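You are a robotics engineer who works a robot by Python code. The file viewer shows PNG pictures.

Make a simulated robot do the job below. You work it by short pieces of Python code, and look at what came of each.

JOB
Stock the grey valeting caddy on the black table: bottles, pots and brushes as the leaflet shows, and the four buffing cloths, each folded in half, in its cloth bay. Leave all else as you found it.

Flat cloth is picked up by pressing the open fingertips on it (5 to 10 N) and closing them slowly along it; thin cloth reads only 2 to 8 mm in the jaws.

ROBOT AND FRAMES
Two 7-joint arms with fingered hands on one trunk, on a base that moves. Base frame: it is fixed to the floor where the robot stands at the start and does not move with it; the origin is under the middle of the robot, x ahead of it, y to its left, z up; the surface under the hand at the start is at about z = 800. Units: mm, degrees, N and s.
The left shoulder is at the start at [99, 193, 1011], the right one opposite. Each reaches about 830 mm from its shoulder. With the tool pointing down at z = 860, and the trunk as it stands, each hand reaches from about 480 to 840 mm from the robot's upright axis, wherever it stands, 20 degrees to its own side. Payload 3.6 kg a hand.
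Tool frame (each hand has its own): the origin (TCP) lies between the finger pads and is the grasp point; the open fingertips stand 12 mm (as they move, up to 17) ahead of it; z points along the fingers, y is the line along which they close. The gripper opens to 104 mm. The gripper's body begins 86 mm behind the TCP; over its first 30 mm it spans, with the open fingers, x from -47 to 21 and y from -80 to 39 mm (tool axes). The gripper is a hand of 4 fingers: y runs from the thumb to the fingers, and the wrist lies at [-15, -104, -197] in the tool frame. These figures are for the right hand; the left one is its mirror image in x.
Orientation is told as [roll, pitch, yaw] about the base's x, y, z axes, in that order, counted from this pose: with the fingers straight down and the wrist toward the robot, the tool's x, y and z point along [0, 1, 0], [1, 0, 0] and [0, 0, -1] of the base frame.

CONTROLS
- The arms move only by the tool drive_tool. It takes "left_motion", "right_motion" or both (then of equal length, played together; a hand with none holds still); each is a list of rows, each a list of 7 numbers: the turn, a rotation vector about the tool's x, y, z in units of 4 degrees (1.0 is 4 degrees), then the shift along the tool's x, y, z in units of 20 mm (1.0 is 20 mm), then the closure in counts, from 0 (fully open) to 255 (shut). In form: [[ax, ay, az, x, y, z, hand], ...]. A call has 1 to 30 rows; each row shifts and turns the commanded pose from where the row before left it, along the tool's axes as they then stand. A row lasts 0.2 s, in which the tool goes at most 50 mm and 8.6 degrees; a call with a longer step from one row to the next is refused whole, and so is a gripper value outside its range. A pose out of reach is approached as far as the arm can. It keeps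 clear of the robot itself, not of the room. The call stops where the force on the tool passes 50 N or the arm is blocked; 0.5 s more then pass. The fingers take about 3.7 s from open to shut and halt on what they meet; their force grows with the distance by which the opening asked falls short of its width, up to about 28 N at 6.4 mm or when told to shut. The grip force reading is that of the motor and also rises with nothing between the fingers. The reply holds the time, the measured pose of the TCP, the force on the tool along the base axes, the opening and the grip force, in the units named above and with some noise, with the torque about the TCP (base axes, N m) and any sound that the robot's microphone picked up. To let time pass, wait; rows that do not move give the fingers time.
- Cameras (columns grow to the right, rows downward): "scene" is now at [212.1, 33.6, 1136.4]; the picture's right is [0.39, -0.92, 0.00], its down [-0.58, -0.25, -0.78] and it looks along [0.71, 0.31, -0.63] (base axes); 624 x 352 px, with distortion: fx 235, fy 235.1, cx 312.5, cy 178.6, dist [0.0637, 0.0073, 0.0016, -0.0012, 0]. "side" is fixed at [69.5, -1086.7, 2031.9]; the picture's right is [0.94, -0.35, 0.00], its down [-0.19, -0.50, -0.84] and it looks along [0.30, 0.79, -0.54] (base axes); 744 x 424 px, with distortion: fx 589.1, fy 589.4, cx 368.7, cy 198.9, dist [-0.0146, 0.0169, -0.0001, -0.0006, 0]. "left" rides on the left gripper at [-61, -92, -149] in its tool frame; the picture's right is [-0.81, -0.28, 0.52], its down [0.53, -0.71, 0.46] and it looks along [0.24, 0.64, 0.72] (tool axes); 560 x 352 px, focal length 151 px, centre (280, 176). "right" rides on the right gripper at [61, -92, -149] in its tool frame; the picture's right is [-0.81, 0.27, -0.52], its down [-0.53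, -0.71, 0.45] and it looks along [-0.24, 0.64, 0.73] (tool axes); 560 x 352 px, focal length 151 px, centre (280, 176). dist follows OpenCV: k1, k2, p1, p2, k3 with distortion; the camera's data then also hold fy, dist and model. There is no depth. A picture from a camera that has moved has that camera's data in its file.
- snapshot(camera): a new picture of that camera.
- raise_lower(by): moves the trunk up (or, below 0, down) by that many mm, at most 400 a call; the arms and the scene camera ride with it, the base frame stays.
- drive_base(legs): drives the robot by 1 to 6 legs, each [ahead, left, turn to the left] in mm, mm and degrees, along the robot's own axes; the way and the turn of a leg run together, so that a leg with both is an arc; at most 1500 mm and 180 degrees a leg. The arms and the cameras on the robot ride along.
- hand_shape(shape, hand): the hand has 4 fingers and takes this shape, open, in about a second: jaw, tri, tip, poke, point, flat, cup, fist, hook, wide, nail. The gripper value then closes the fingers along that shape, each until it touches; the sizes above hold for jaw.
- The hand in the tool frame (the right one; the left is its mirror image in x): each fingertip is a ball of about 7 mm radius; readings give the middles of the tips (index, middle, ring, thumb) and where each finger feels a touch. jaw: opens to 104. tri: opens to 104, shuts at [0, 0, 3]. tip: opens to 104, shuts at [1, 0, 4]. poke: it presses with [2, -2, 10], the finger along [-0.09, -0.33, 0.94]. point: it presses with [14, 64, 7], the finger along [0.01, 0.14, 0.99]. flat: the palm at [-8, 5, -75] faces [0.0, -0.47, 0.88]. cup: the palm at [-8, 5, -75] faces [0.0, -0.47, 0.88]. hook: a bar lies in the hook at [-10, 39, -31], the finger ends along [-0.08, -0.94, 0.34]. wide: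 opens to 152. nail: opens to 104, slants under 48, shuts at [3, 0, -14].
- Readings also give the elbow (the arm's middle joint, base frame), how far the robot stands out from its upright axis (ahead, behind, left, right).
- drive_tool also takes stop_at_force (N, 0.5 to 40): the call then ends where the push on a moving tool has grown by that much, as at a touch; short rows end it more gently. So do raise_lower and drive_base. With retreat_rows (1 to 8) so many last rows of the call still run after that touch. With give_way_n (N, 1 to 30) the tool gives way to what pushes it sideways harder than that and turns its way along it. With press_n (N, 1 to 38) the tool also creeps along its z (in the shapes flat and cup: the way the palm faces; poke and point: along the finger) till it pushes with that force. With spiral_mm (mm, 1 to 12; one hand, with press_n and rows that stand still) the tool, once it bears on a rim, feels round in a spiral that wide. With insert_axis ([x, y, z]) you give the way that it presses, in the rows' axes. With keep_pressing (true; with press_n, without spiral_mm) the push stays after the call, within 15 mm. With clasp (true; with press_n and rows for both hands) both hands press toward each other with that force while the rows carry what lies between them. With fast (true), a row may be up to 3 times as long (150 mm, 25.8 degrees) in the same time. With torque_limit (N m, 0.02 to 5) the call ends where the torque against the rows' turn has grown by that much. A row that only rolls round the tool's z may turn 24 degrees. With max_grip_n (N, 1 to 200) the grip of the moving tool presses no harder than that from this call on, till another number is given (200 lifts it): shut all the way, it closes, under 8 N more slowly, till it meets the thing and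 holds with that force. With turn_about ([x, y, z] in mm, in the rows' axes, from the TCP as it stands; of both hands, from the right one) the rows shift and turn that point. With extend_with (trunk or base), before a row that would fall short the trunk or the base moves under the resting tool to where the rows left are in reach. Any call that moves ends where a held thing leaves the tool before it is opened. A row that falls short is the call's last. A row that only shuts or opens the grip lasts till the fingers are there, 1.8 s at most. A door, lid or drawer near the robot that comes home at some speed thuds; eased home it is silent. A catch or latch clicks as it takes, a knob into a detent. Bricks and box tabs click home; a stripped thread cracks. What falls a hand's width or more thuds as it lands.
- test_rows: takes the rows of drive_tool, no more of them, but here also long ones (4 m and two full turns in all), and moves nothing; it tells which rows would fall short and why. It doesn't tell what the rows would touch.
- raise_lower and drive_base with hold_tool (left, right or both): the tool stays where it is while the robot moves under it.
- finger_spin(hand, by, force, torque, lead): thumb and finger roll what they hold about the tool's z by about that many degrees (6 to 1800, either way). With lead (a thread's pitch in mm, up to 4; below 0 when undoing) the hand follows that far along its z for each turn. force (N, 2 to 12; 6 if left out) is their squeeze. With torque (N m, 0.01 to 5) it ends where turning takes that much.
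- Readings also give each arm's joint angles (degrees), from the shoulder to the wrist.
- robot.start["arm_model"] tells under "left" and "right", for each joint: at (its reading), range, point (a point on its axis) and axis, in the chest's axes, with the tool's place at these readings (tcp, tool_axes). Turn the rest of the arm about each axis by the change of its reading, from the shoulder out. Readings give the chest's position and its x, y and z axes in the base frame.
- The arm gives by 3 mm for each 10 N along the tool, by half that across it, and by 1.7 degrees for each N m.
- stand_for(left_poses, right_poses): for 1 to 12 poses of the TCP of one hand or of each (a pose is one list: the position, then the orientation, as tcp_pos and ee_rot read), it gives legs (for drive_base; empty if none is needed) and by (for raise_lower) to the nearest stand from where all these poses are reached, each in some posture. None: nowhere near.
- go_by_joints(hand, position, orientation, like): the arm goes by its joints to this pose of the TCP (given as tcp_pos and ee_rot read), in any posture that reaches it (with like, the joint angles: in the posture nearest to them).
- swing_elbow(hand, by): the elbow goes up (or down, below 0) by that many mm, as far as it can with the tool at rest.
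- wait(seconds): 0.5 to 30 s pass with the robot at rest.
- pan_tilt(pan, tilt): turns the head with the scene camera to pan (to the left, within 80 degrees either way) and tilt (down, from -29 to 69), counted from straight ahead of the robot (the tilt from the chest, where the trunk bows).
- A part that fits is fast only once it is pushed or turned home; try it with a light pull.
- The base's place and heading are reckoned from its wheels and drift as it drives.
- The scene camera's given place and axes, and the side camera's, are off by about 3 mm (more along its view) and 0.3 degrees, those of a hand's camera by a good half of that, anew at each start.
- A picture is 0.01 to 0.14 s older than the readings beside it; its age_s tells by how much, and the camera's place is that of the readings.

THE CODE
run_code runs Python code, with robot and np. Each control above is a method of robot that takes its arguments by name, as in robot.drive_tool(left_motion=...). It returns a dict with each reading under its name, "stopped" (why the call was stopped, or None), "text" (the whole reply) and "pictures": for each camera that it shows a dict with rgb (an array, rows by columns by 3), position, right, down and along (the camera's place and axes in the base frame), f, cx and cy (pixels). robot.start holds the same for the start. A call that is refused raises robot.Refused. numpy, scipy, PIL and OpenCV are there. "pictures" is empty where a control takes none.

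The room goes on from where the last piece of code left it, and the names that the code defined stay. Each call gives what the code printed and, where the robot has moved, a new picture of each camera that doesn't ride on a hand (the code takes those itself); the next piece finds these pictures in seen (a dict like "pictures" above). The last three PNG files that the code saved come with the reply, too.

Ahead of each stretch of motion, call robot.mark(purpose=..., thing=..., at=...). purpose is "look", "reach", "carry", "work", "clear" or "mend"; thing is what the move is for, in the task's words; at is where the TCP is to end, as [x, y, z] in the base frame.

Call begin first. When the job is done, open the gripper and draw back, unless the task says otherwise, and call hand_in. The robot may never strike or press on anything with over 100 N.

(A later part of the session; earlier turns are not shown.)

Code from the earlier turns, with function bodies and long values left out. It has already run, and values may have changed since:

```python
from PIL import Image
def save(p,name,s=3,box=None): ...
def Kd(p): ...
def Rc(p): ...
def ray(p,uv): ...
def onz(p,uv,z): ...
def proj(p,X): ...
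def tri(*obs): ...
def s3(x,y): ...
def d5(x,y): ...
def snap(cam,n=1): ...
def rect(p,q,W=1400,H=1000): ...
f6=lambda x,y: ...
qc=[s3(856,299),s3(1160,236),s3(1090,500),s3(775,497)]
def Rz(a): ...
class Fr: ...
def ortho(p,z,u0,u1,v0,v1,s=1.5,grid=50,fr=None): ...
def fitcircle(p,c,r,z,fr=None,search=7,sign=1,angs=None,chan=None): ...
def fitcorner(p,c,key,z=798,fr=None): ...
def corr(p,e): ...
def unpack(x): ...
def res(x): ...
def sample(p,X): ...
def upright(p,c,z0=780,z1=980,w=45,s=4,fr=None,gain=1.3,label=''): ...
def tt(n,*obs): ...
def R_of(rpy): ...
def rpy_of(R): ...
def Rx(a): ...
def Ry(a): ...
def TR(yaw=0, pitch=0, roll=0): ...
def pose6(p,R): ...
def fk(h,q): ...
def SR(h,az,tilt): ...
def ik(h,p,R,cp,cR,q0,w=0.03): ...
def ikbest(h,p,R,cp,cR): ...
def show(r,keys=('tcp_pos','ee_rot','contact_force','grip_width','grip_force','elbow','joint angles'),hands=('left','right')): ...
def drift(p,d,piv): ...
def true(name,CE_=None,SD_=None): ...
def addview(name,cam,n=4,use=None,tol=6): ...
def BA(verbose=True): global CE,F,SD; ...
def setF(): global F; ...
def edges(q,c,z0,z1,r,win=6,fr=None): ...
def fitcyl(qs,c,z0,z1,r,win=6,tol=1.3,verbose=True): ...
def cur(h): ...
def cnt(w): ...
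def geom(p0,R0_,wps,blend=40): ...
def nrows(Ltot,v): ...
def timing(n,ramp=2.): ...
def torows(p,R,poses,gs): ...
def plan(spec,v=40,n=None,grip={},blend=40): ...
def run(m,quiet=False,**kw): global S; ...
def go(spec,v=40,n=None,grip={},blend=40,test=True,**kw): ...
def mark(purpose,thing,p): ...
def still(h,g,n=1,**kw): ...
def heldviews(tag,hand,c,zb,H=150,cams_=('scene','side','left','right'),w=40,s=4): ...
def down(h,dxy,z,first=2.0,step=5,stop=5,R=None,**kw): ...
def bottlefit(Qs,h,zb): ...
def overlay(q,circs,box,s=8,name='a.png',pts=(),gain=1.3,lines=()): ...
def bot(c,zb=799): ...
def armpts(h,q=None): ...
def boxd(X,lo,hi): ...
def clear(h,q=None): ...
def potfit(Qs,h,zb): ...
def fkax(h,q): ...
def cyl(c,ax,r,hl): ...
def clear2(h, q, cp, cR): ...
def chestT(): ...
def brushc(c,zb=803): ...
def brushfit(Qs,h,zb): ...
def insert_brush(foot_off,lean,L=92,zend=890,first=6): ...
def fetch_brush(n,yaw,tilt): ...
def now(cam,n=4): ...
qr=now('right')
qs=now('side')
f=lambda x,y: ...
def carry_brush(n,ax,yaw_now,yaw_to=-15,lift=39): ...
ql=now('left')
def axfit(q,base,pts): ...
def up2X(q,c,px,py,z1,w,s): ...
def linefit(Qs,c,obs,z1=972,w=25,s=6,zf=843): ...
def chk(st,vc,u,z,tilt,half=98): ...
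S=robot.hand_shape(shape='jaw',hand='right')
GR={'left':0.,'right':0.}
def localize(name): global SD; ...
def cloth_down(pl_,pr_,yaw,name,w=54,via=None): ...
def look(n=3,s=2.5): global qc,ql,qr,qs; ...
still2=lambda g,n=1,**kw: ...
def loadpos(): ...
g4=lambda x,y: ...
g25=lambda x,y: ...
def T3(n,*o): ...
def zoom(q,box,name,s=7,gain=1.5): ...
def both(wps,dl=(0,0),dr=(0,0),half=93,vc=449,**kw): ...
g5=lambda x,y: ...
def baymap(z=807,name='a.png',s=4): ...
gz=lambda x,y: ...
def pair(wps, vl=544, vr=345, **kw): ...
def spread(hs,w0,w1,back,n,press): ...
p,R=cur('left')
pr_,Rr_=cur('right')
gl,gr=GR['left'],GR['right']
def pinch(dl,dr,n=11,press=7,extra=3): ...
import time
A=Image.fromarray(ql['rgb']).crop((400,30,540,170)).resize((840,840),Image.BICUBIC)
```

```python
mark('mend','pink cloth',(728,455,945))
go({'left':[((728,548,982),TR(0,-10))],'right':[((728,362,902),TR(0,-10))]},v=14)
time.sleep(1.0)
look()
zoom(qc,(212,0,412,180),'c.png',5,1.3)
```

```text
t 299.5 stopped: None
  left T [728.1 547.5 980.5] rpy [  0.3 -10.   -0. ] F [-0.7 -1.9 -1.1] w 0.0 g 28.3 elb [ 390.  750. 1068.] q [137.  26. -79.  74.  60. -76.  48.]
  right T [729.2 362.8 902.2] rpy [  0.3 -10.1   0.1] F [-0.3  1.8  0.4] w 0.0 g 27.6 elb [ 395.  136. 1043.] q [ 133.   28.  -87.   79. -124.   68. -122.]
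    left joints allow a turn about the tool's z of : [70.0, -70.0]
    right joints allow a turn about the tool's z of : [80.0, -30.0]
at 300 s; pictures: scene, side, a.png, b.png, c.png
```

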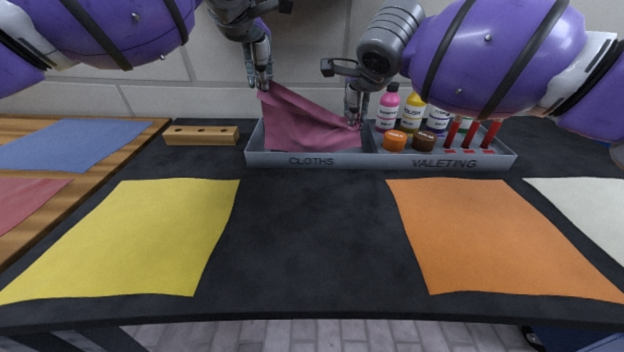

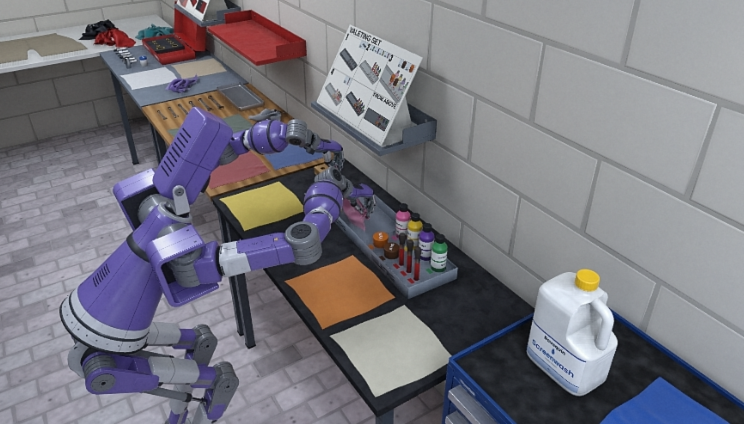

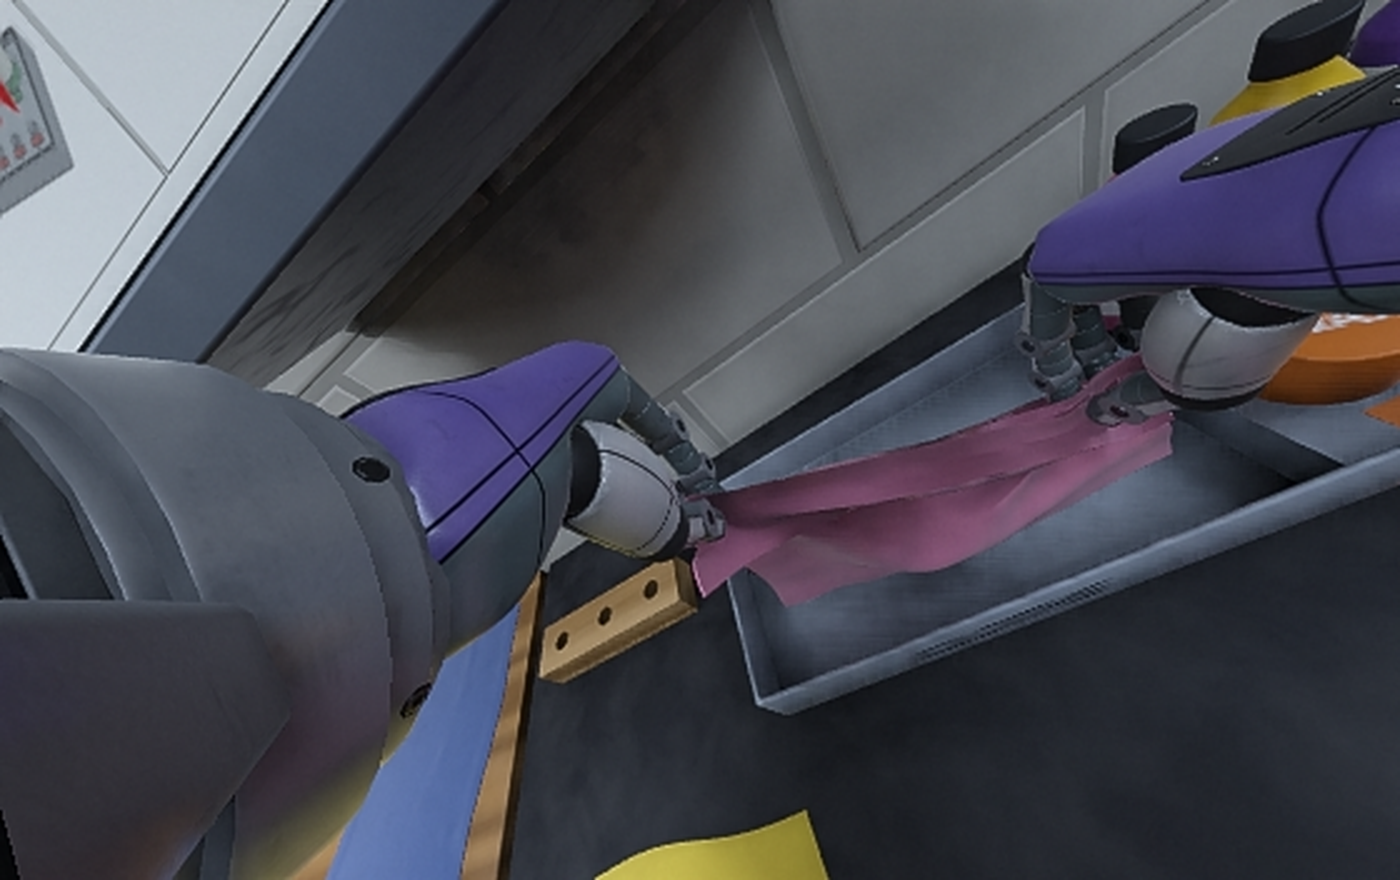

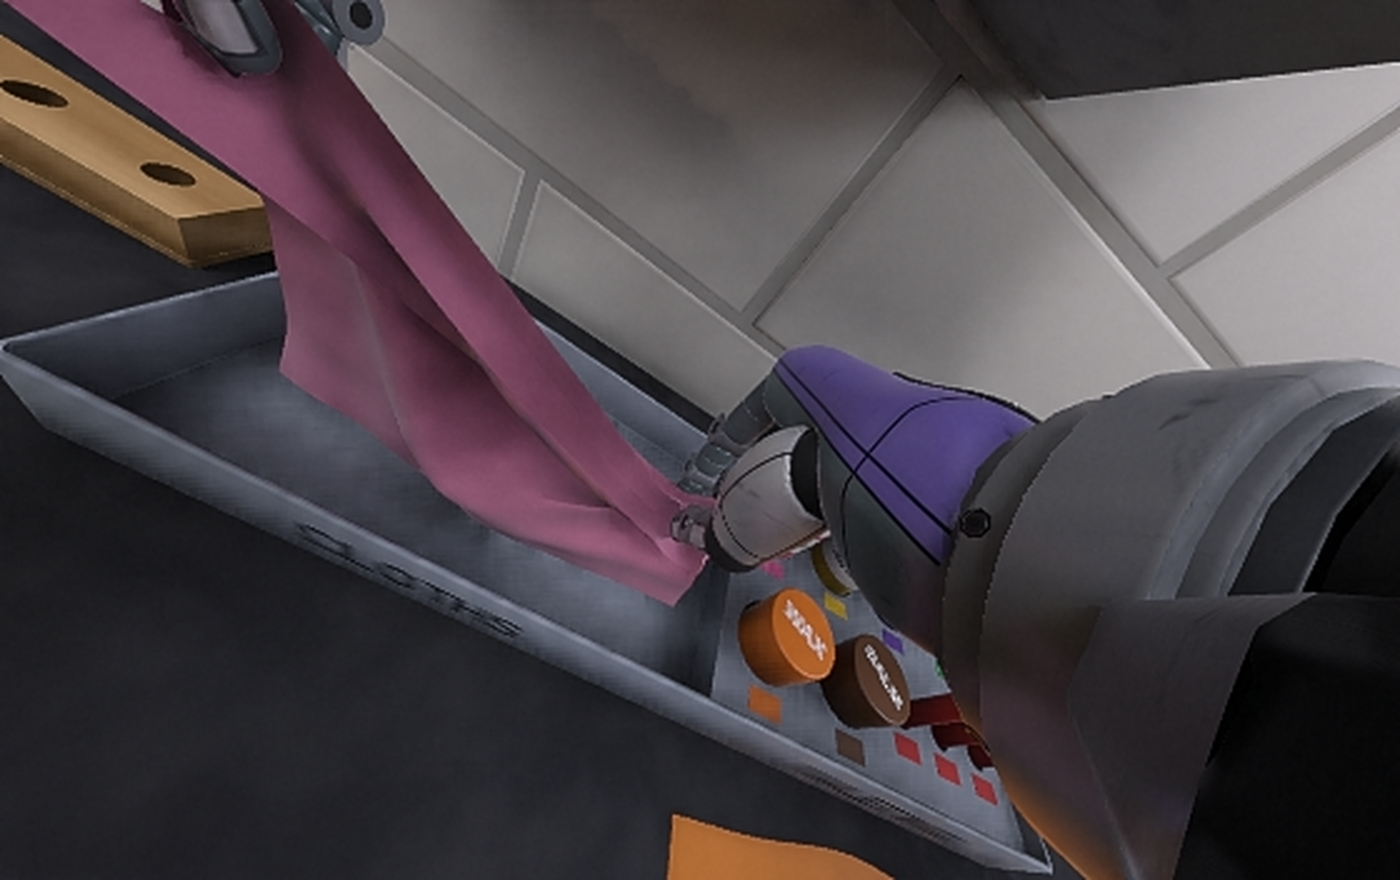

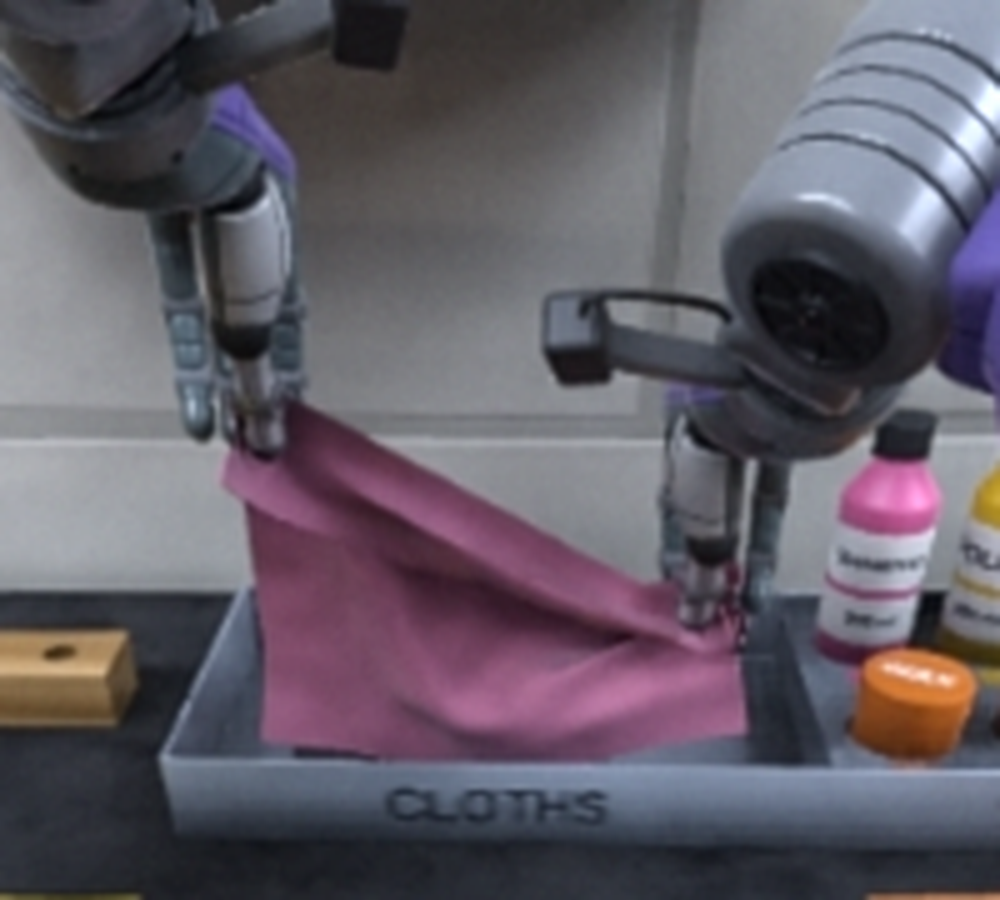

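```python
T3('BL',(ql,g25(786,606)),(qr,g25(279,370)),(qc,gz(262,741)))
T3('BR',(ql,g25(1171,455)),(qr,g25(673,606)),(qc,gz(747,734)))
T3('mid',(ql,g25(925,573)),(qr,g25(440,491)))
```

```text
BL [746.1 574.9 813.9] [array([ 0.2, -0. ]), array([-0.1, -0.3]), array([-0. ,  0.1])]
BR [716.5 331.9 837.3] [array([ 1. , -0.7]), array([-1.1, -0.3]), array([0.2, 0. ])]
mid [723.8 473.2 817.9] [array([-0.1, -0.6]), array([-0.8,  0.4])]
at 300 s; pictures: none, as the robot has not moved
```

```python
mark('work','pink cloth',(794,453,826))
L=[((674,548,979),10,8),((720,548,933),12,20),((770,549,888),14,20),((816,550,850),14,10),((803,551,827),3,10)]
Rr=[((711,366,902),10,8),((720,364,870),10,20),((745,360,850),8,20),((775,358,834),4,10),((785,356,827),1,10)]
def sync(L,Rr,rows,grip=None,**kw):
    # both hands pass their k-th waypoints together
    from scipy.interpolate import PchipInterpolator as PI
    m={};t=np.concatenate([[0],np.cumsum(rows)]);tt=np.arange(1,t[-1]+1)
    for h,W in(('left',L),('right',Rr)):
        p,R=cur(h);t0=-np.degrees(np.arcsin(np.clip(-R[0,2],-1,1)))
        A=np.array([[*p,t0]]+[[*w[0],w[1]] for w in W],float)
        A=np.vstack([A[0],A,A[-1]]);Q=PI(np.concatenate([[-1],t,[t[-1]+1]]),A)(tt)
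        g=(grip or {}).get(h,GR[h]);gs=[g]*len(tt) if np.isscalar(g) else list(np.interp(tt,g[0],g[1]))
        m[h+'_motion']=torows(p,R,[(q[:3],TR(0,-q[3])) for q in Q],gs)
    tx=robot.test_rows(**m)['text']
    if 'every row is in reach' not in tx: print(tx); raise Exception('not in reach')
    return run(m,**kw)
p,R=cur('left');print(-np.degrees(np.arcsin(np.clip(-R[0,2],-1,1))))
sync(L,Rr,[5,5,5,5,4])
look(); baymap(name='c.png',z=809)
```

```text
10.00006057690564
t 305.2 stopped: None
  left T [803.  550.1 827.8] rpy [-0.7 -2.8 -0. ] F [-0.  -0.6  1.1] w 0.0 g 27.7 elb [ 416.  661. 1004.] q [125.   9. -79.  34.  62. -58.  29.]
  right T [784.3 355.4 827.3] rpy [-0.1 -1.5  0.1] F [-0.7 -0.4  0.2] w 0.0 g 28.4 elb [ 417.  211. 1011.] q [ 127.   14.  -87.   46. -115.   60. -142.]
    left joints allow a turn about the tool's z of : [20.0, -20.0]
    right joints allow a turn about the tool's z of : [30.0, -20.0]
at 305 s; pictures: scene, side, a.png, b.png, c.png
```

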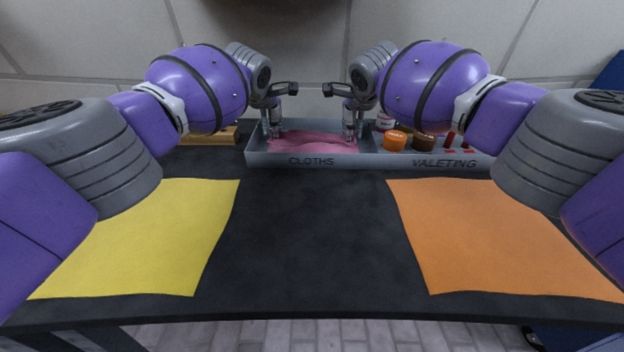

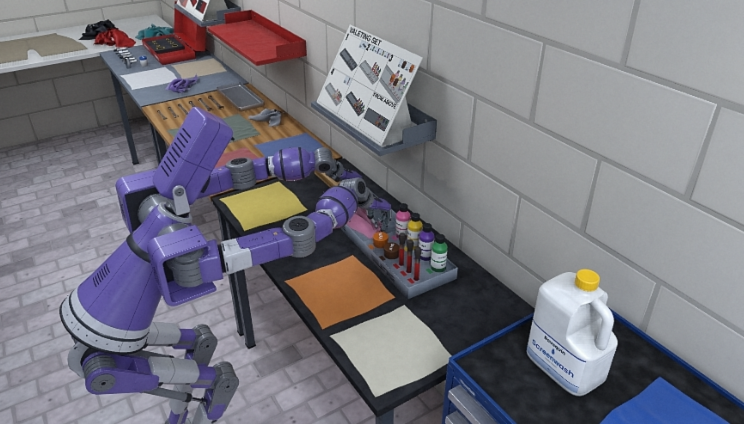

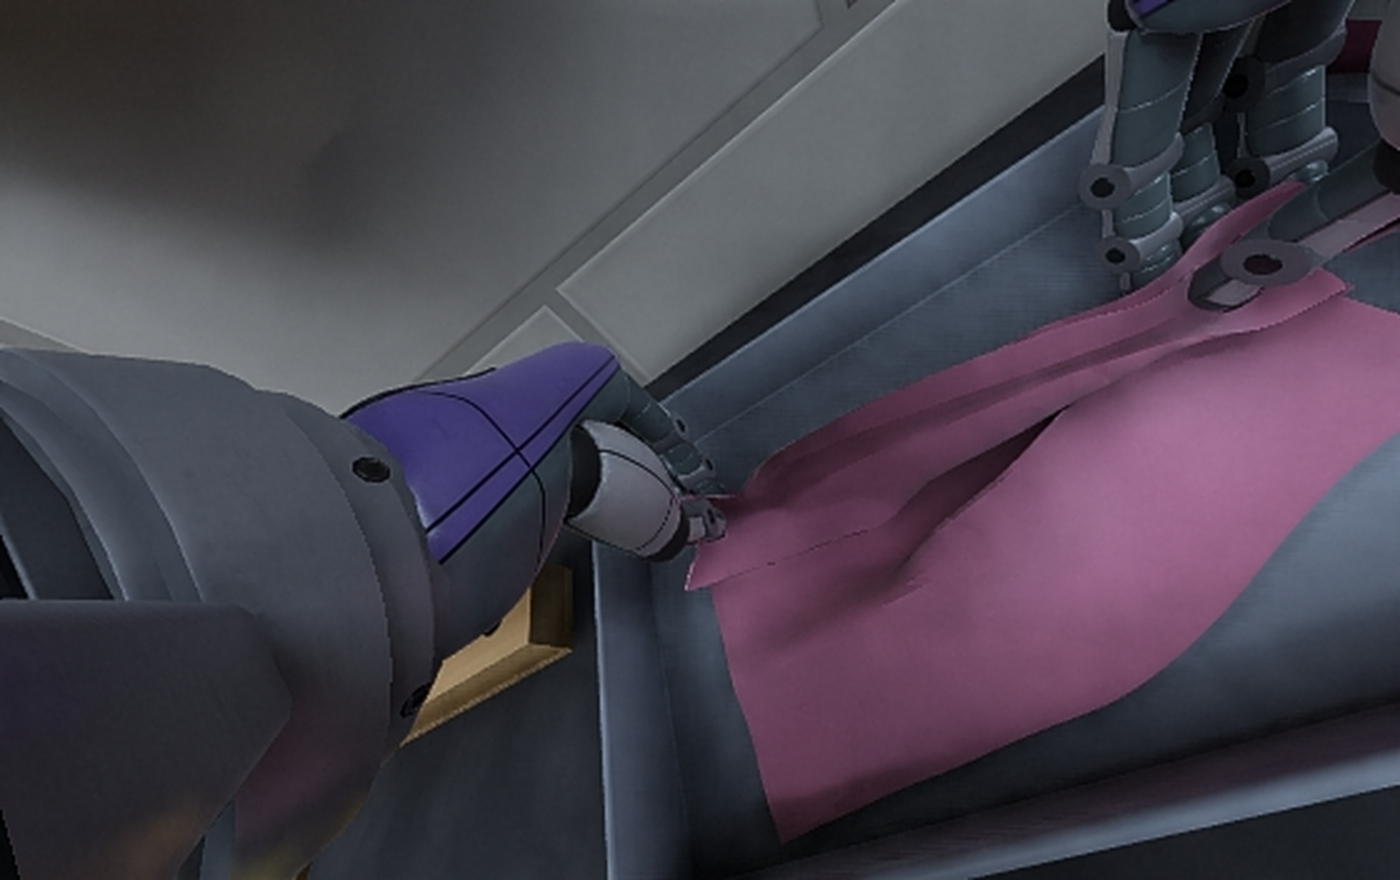

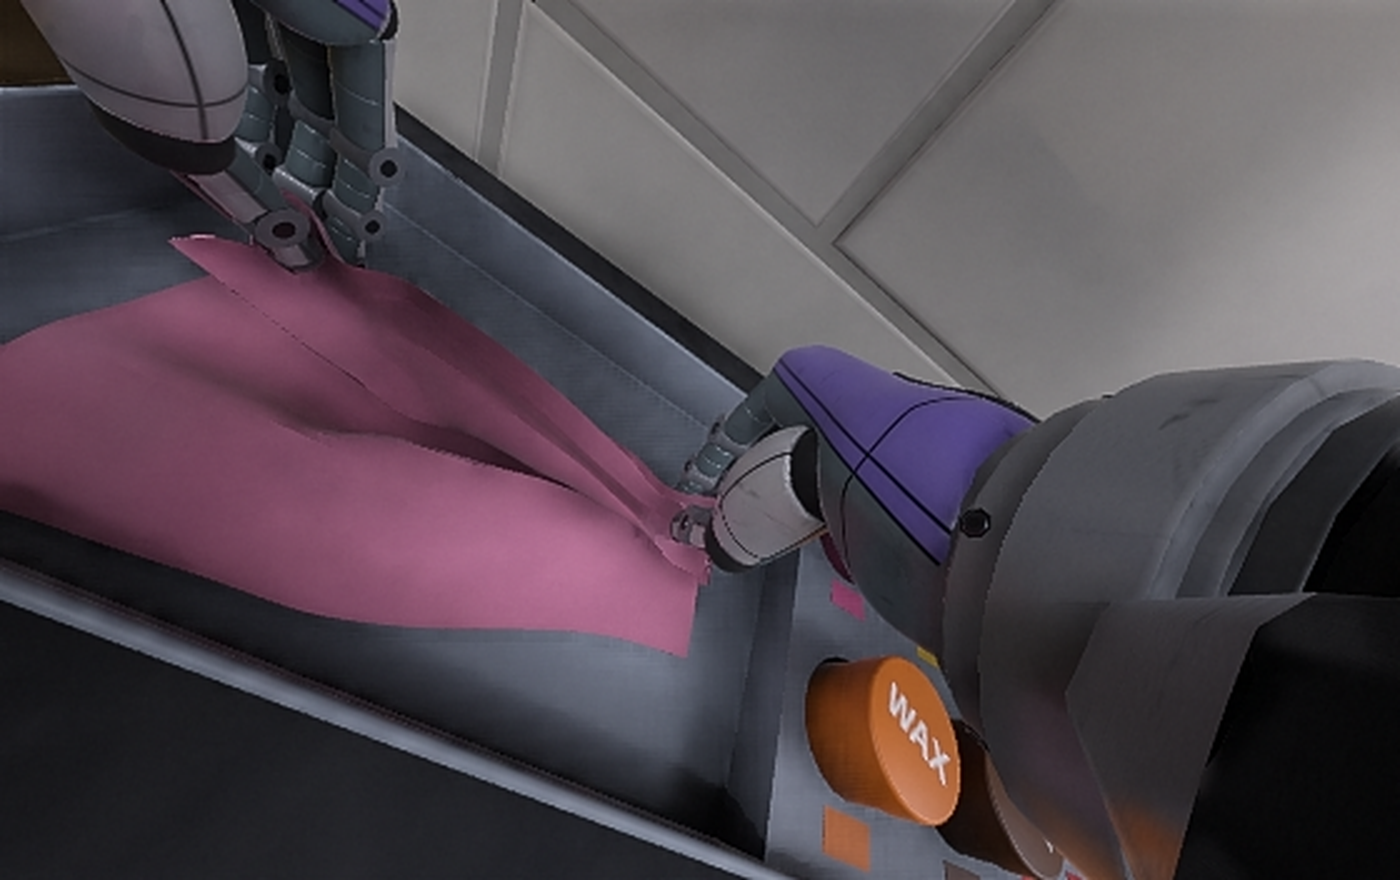

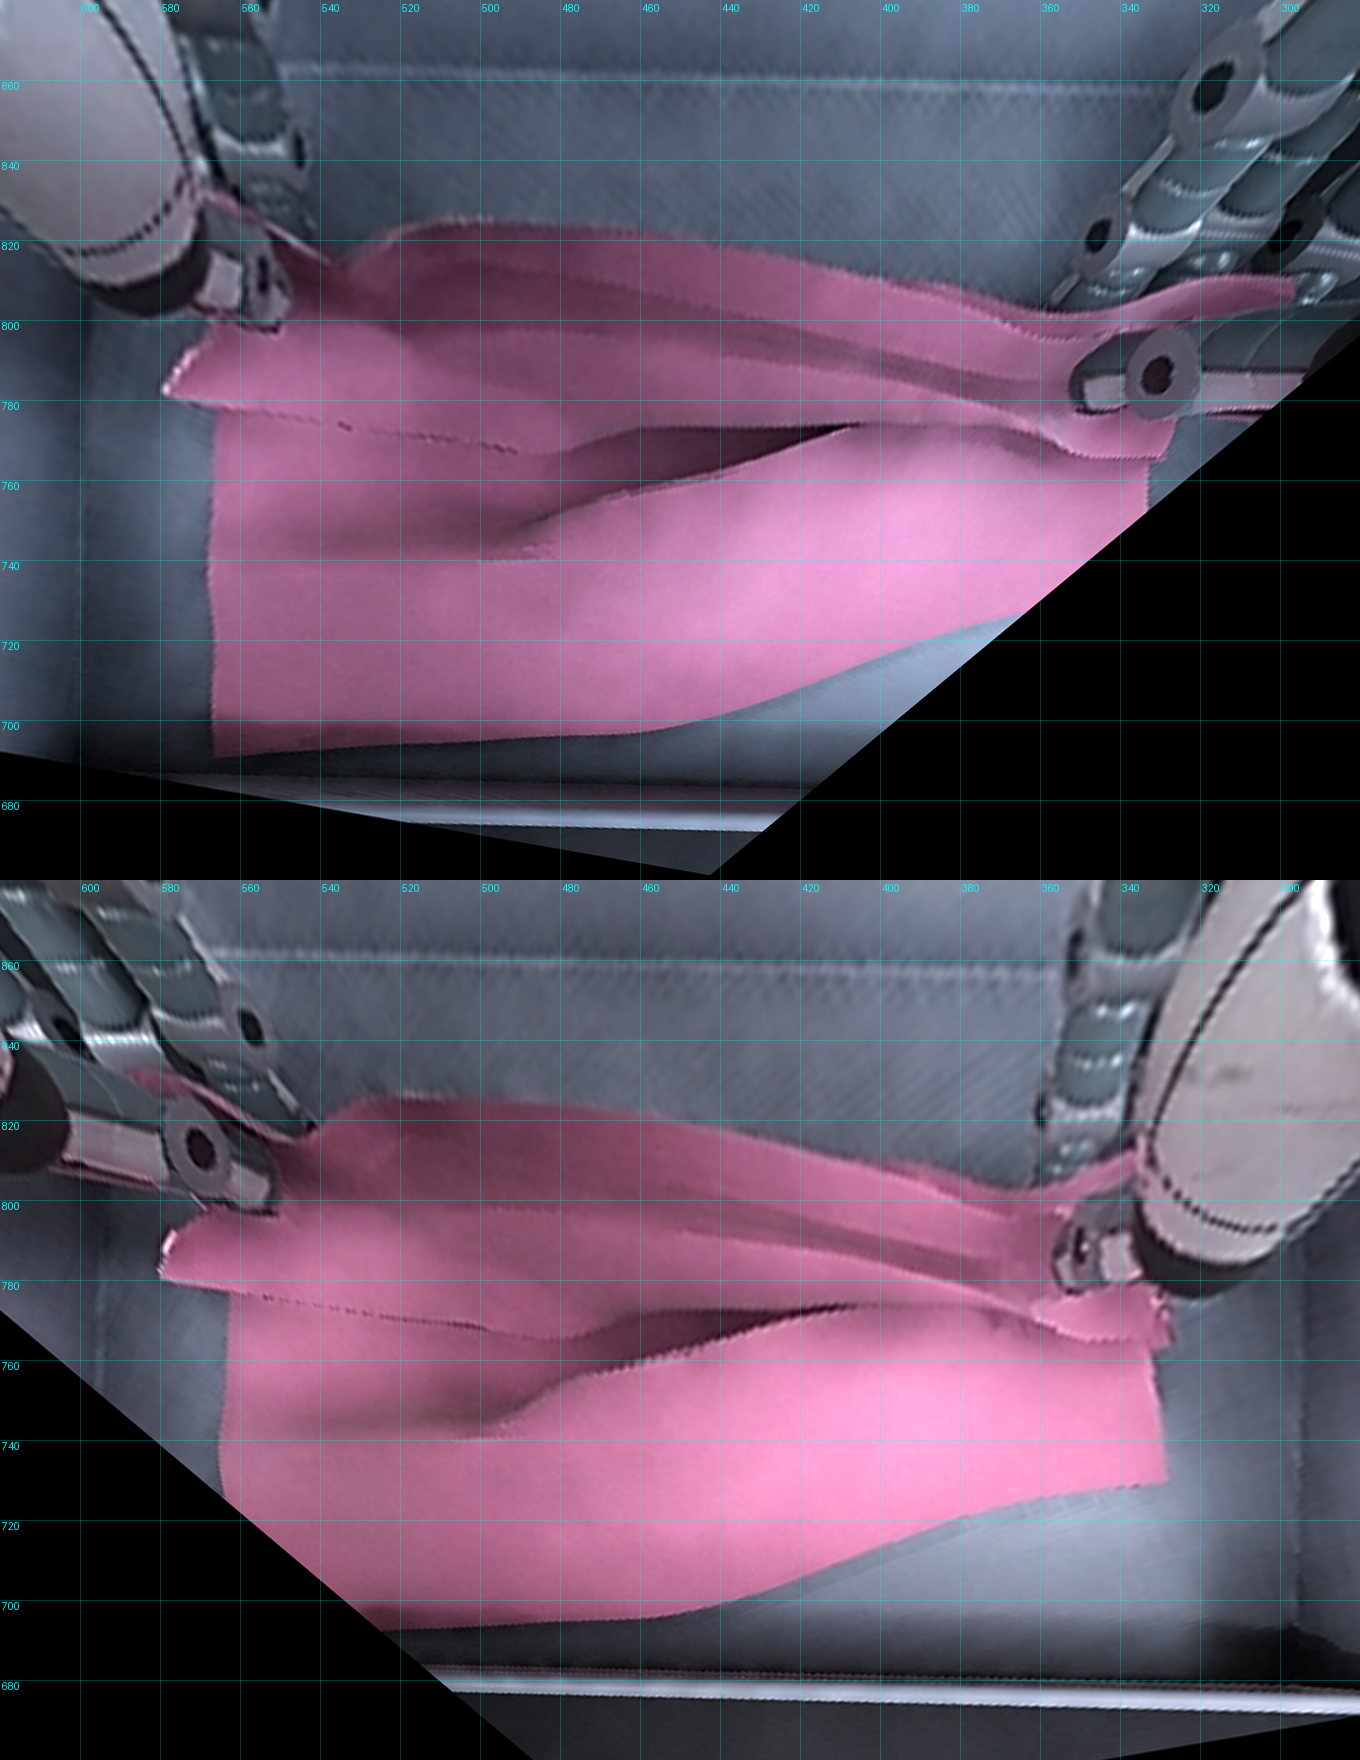

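```python
mark('work','pink cloth',(749,549,820))
go({'left':[((795,549,838),TR(0,-2),6),((776,548,837),TR(0,-1.3),6),((777,548,824),TR(0,-1.3))]},v=9)
still('left',255,4,press_n=5)
loadpos()
look(); baymap(name='c.png',z=809)
```

```text
t 307.3 stopped: None
  left T [776.6 548.8 823.6] rpy [ 0.4 -1.5 -0.1] F [-0.8 -0.5  0.1] w 0.0 g 28.2 elb [411. 696. 999.] q [124.  15. -80.  50.  59. -63.  38.]
    left joints allow a turn about the tool's z of : [40.0, -40.0]
t 308.3 stopped: None
  left T [777.4 548.8 819.8] rpy [ 0.4 -1.6 -0.1] F [-1.2 -0.1  4.2] w 0.0 g 28.1 elb [411. 695. 996.] q [124.  15. -80.  49.  59. -62.  38.]
    left_mean force : [-0.83, -0.53, 1.65]
    right_mean force : [-0.27, 0.05, 0.12]
    left joints allow a turn about the tool's z of : [40.0, -40.0]
left load at du 19 dv 21 [[-6.9, 7.0, 4.2], [9.7, 1.1, 3.9], [26.7, 0.4, 0.2], [-1.0, -5.9, 2.5]] None
code63:12: RuntimeWarning: divide by zero encountered in scalar divide
  print(h,'load at du %.0f dv %.0f'%(-T[1]/Fh[2],T[0]/Fh[2]),S[h+'_fingertips'],S.get(h+'_touch'))
right load at du -inf dv -inf [[6.2, 7.9, 3.4], [-12.0, 7.3, 3.5], [-27.5, 1.4, 0.5], [0.8, -6.6, 1.2]] None
at 308 s; pictures: scene, side, a.png, b.png, c.png
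```

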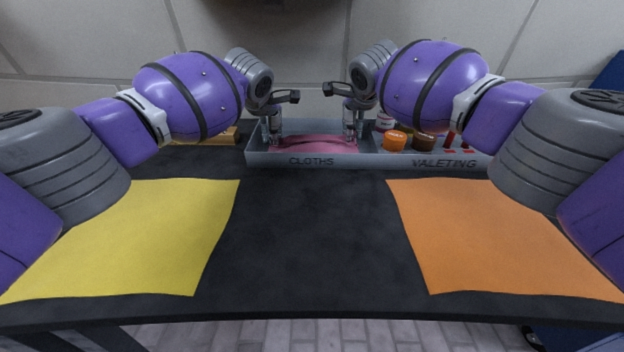

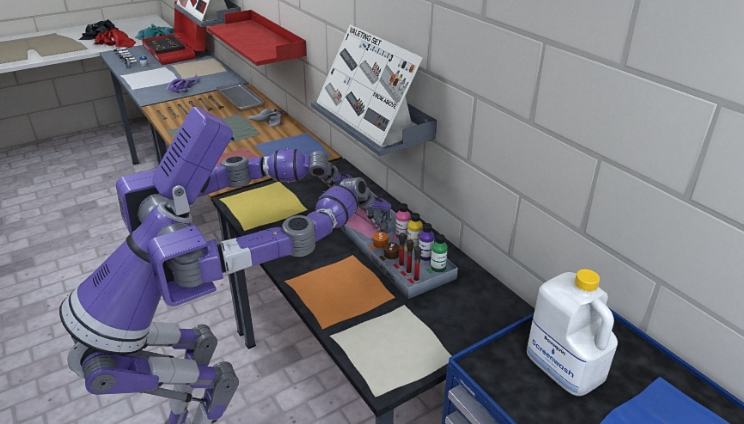

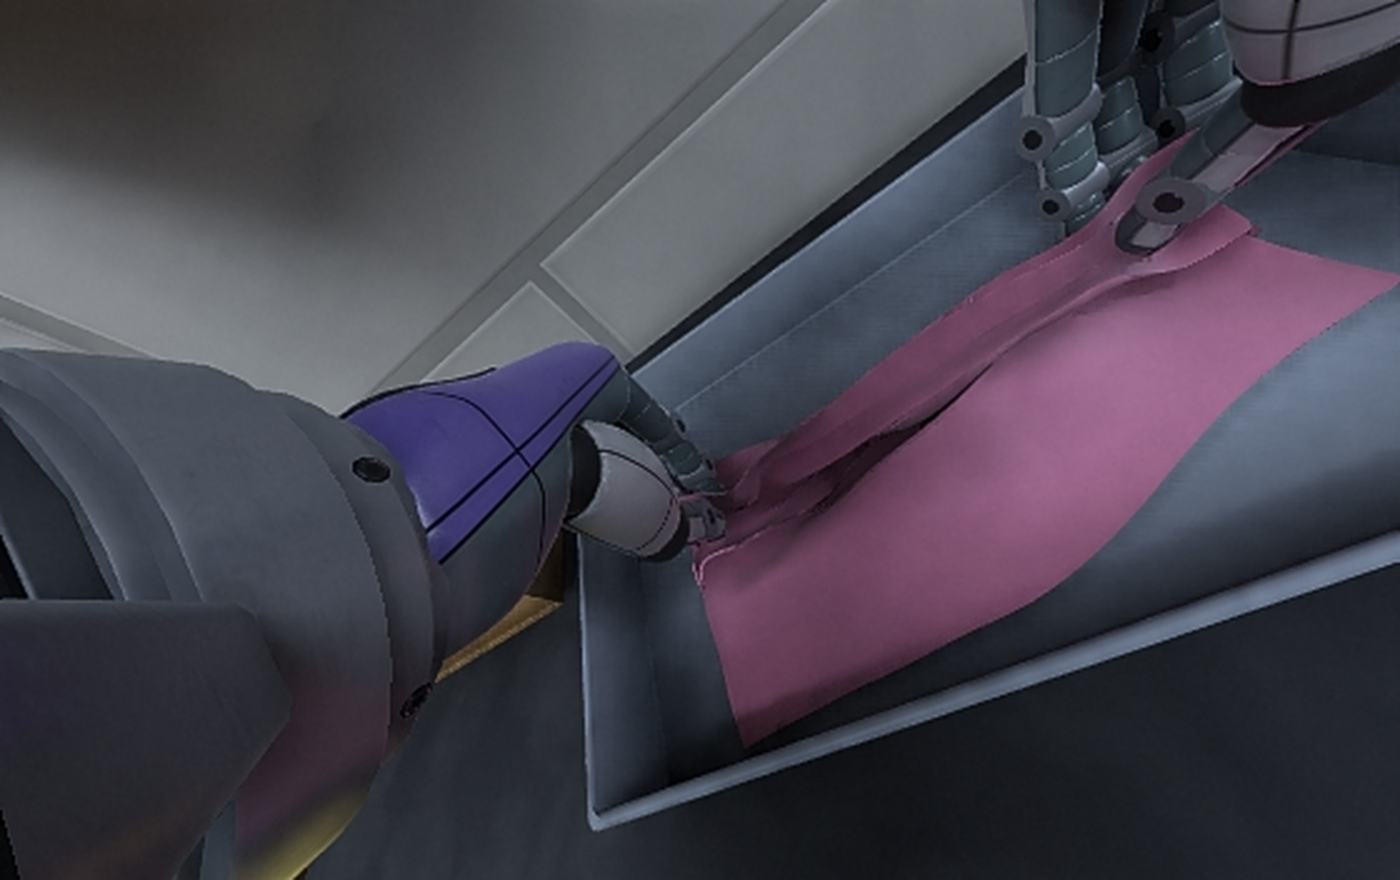

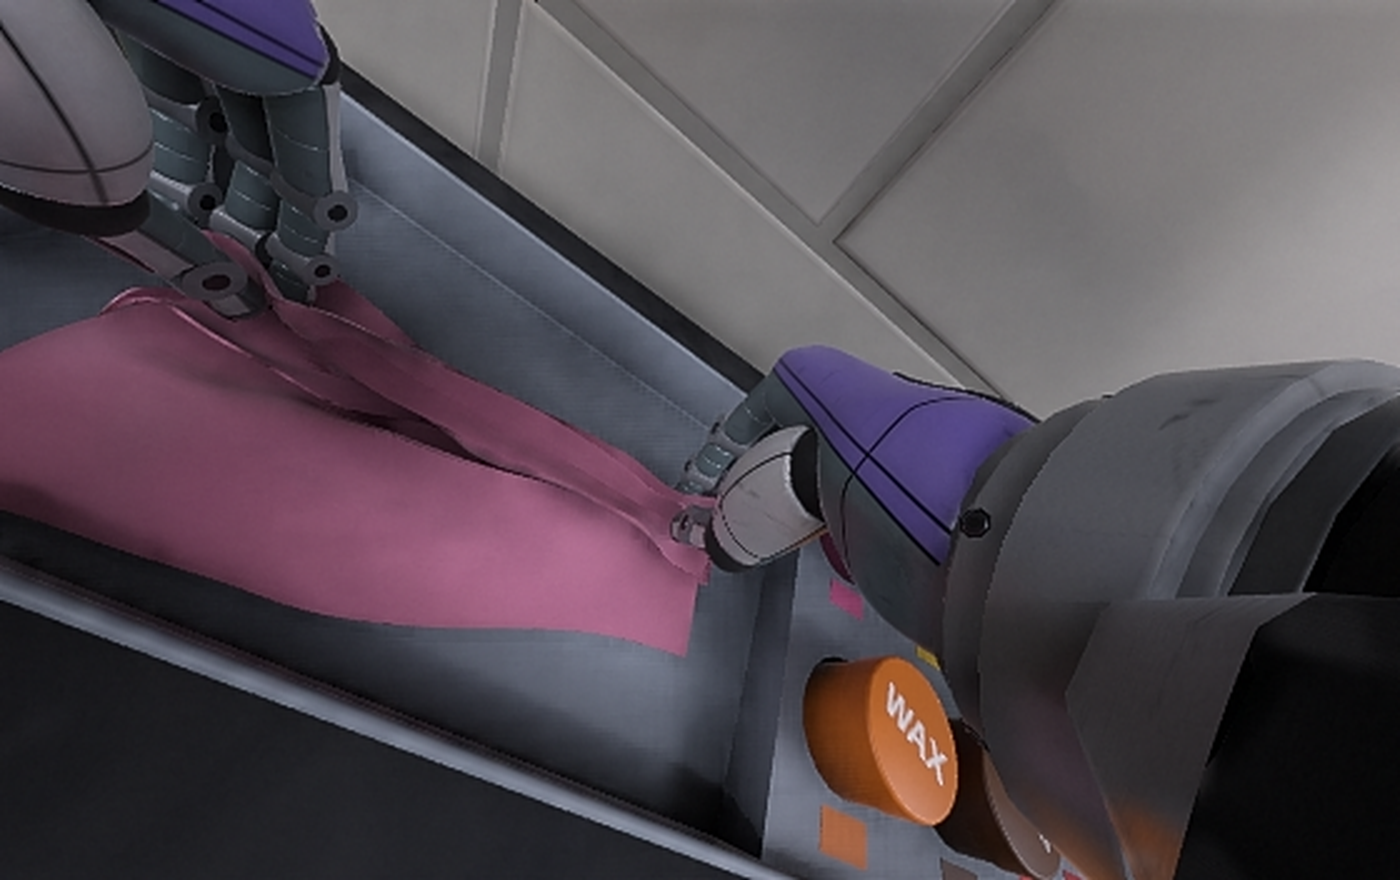

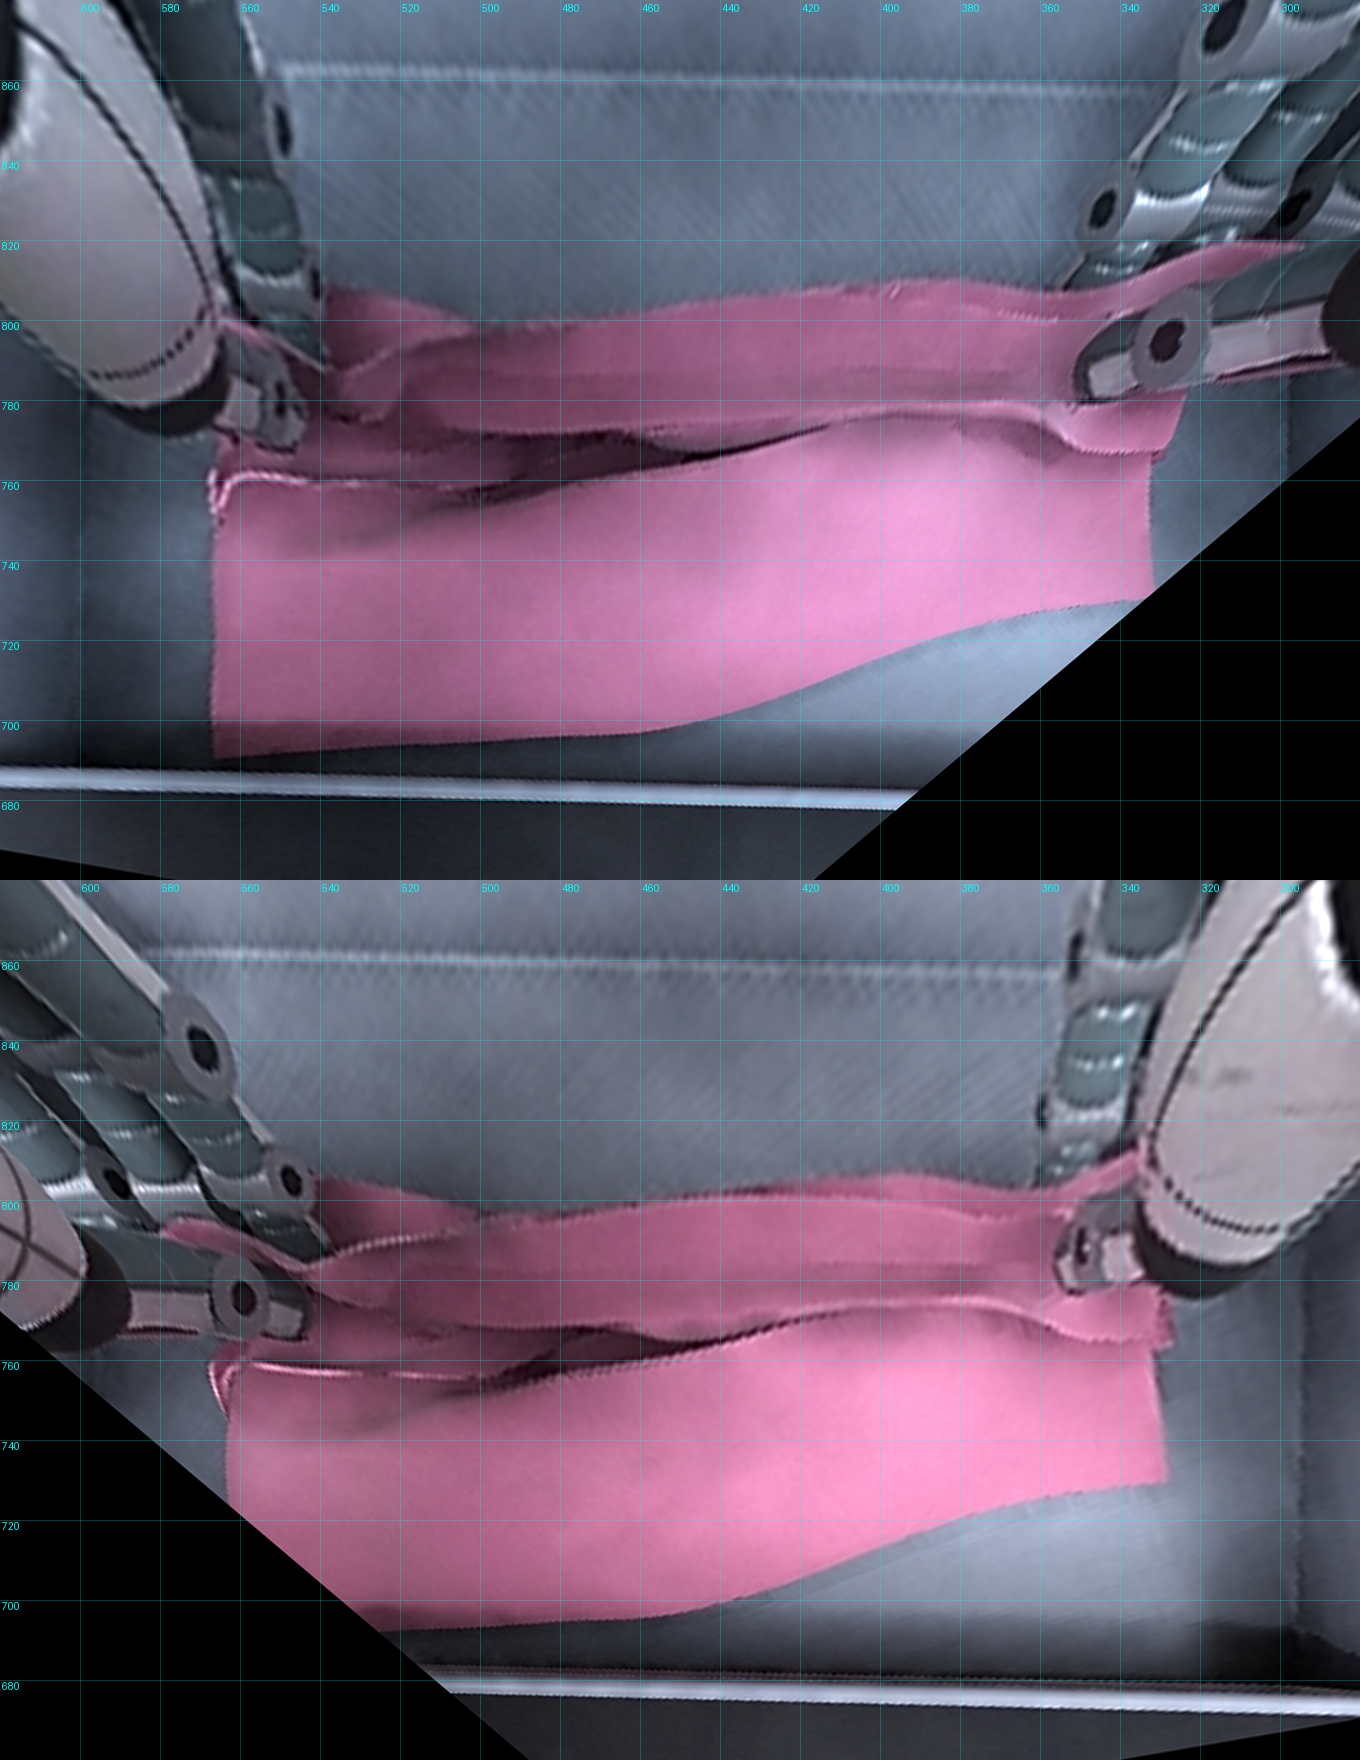

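```python
def spread2(spec,n,press,w0=4):
    m={}
    for h,(w1,back) in spec.items():
        m[h+'_motion']=[[0,0,0,0,-back/n/20,0,cnt(w0+(w1-w0)*(i+1)/n)] for i in range(n)]+[[0,0,0,0,0,0,cnt(w1)]]*2
    return run(m,press_n=press)
still2(255,5,press_n=5)
loadpos()
spread2({'left':(72,27),'right':(72,2)},15,5)
loadpos()
look(); baymap(name='c.png',z=809)
```

```text
t 309.5 stopped: None
  left T [777.4 548.8 819.7] rpy [ 0.4 -1.7 -0.1] F [-0.9  0.1  4.7] w 0.0 g 27.6 elb [411. 695. 996.] q [124.  15. -80.  49.  59. -62.  38.]
  right T [784.  355.9 822.1] rpy [-0.1 -1.   0.1] F [0.1 1.1 3. ] w 0.0 g 28.2 elb [ 417.  214. 1009.] q [ 127.   13.  -87.   44. -115.   60. -143.]
    left_mean force : [-1.09, -0.27, 4.6]
    right_mean force : [-0.12, 0.42, 1.36]
    left joints allow a turn about the tool's z of : [40.0, -40.0]
    right joints allow a turn about the tool's z of : [30.0, -20.0]
left load at du 20 dv 11 [[-6.9, 7.0, 4.2], [9.7, 1.1, 3.9], [26.7, 0.4, 0.2], [-1.0, -5.9, 2.5]] None
right load at du 20 dv -4 [[6.2, 7.9, 3.4], [-12.0, 7.3, 3.5], [-27.5, 1.4, 0.5], [0.8, -6.6, 1.2]] None
t 313.5 stopped: None
  left T [748.5 548.  820.6] rpy [ 0.3 -1.2 -0.1] F [-3.9 -0.5  6.9] w 58.6 g 5.6 elb [403. 725. 993.] q [123.  21. -80.  62.  57. -67.  44.]
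  right T [782.2 355.6 817.5] rpy [-0.1 -0.9  0.1] F [-0.6  0.4  4.6] w 74.2 g 0.0 elb [ 417.  213. 1007.] q [ 126.   13.  -87.   45. -115.   60. -142.]
    left_mean force : [-1.07, -0.71, 5.74]
    right_mean force : [0.54, 0.32, 3.95]
    left joints allow a turn about the tool's z of : [50.0, -50.0]
    right joints allow a turn about the tool's z of : [30.0, -20.0]
left load at du -30 dv 11 [[-5.6, 29.9, 3.6], [11.0, 34.5, 3.2], [27.4, 35.6, 0.1], [-0.3, -35.5, 3.6]] None
right load at du -36 dv -2 [[6.1, 43.2, 4.3], [-11.6, 42.3, 3.8], [-27.8, 42.9, 0.3], [0.3, -48.6, 1.7]] None
at 314 s; pictures: scene, side, a.png, b.png, c.png
```

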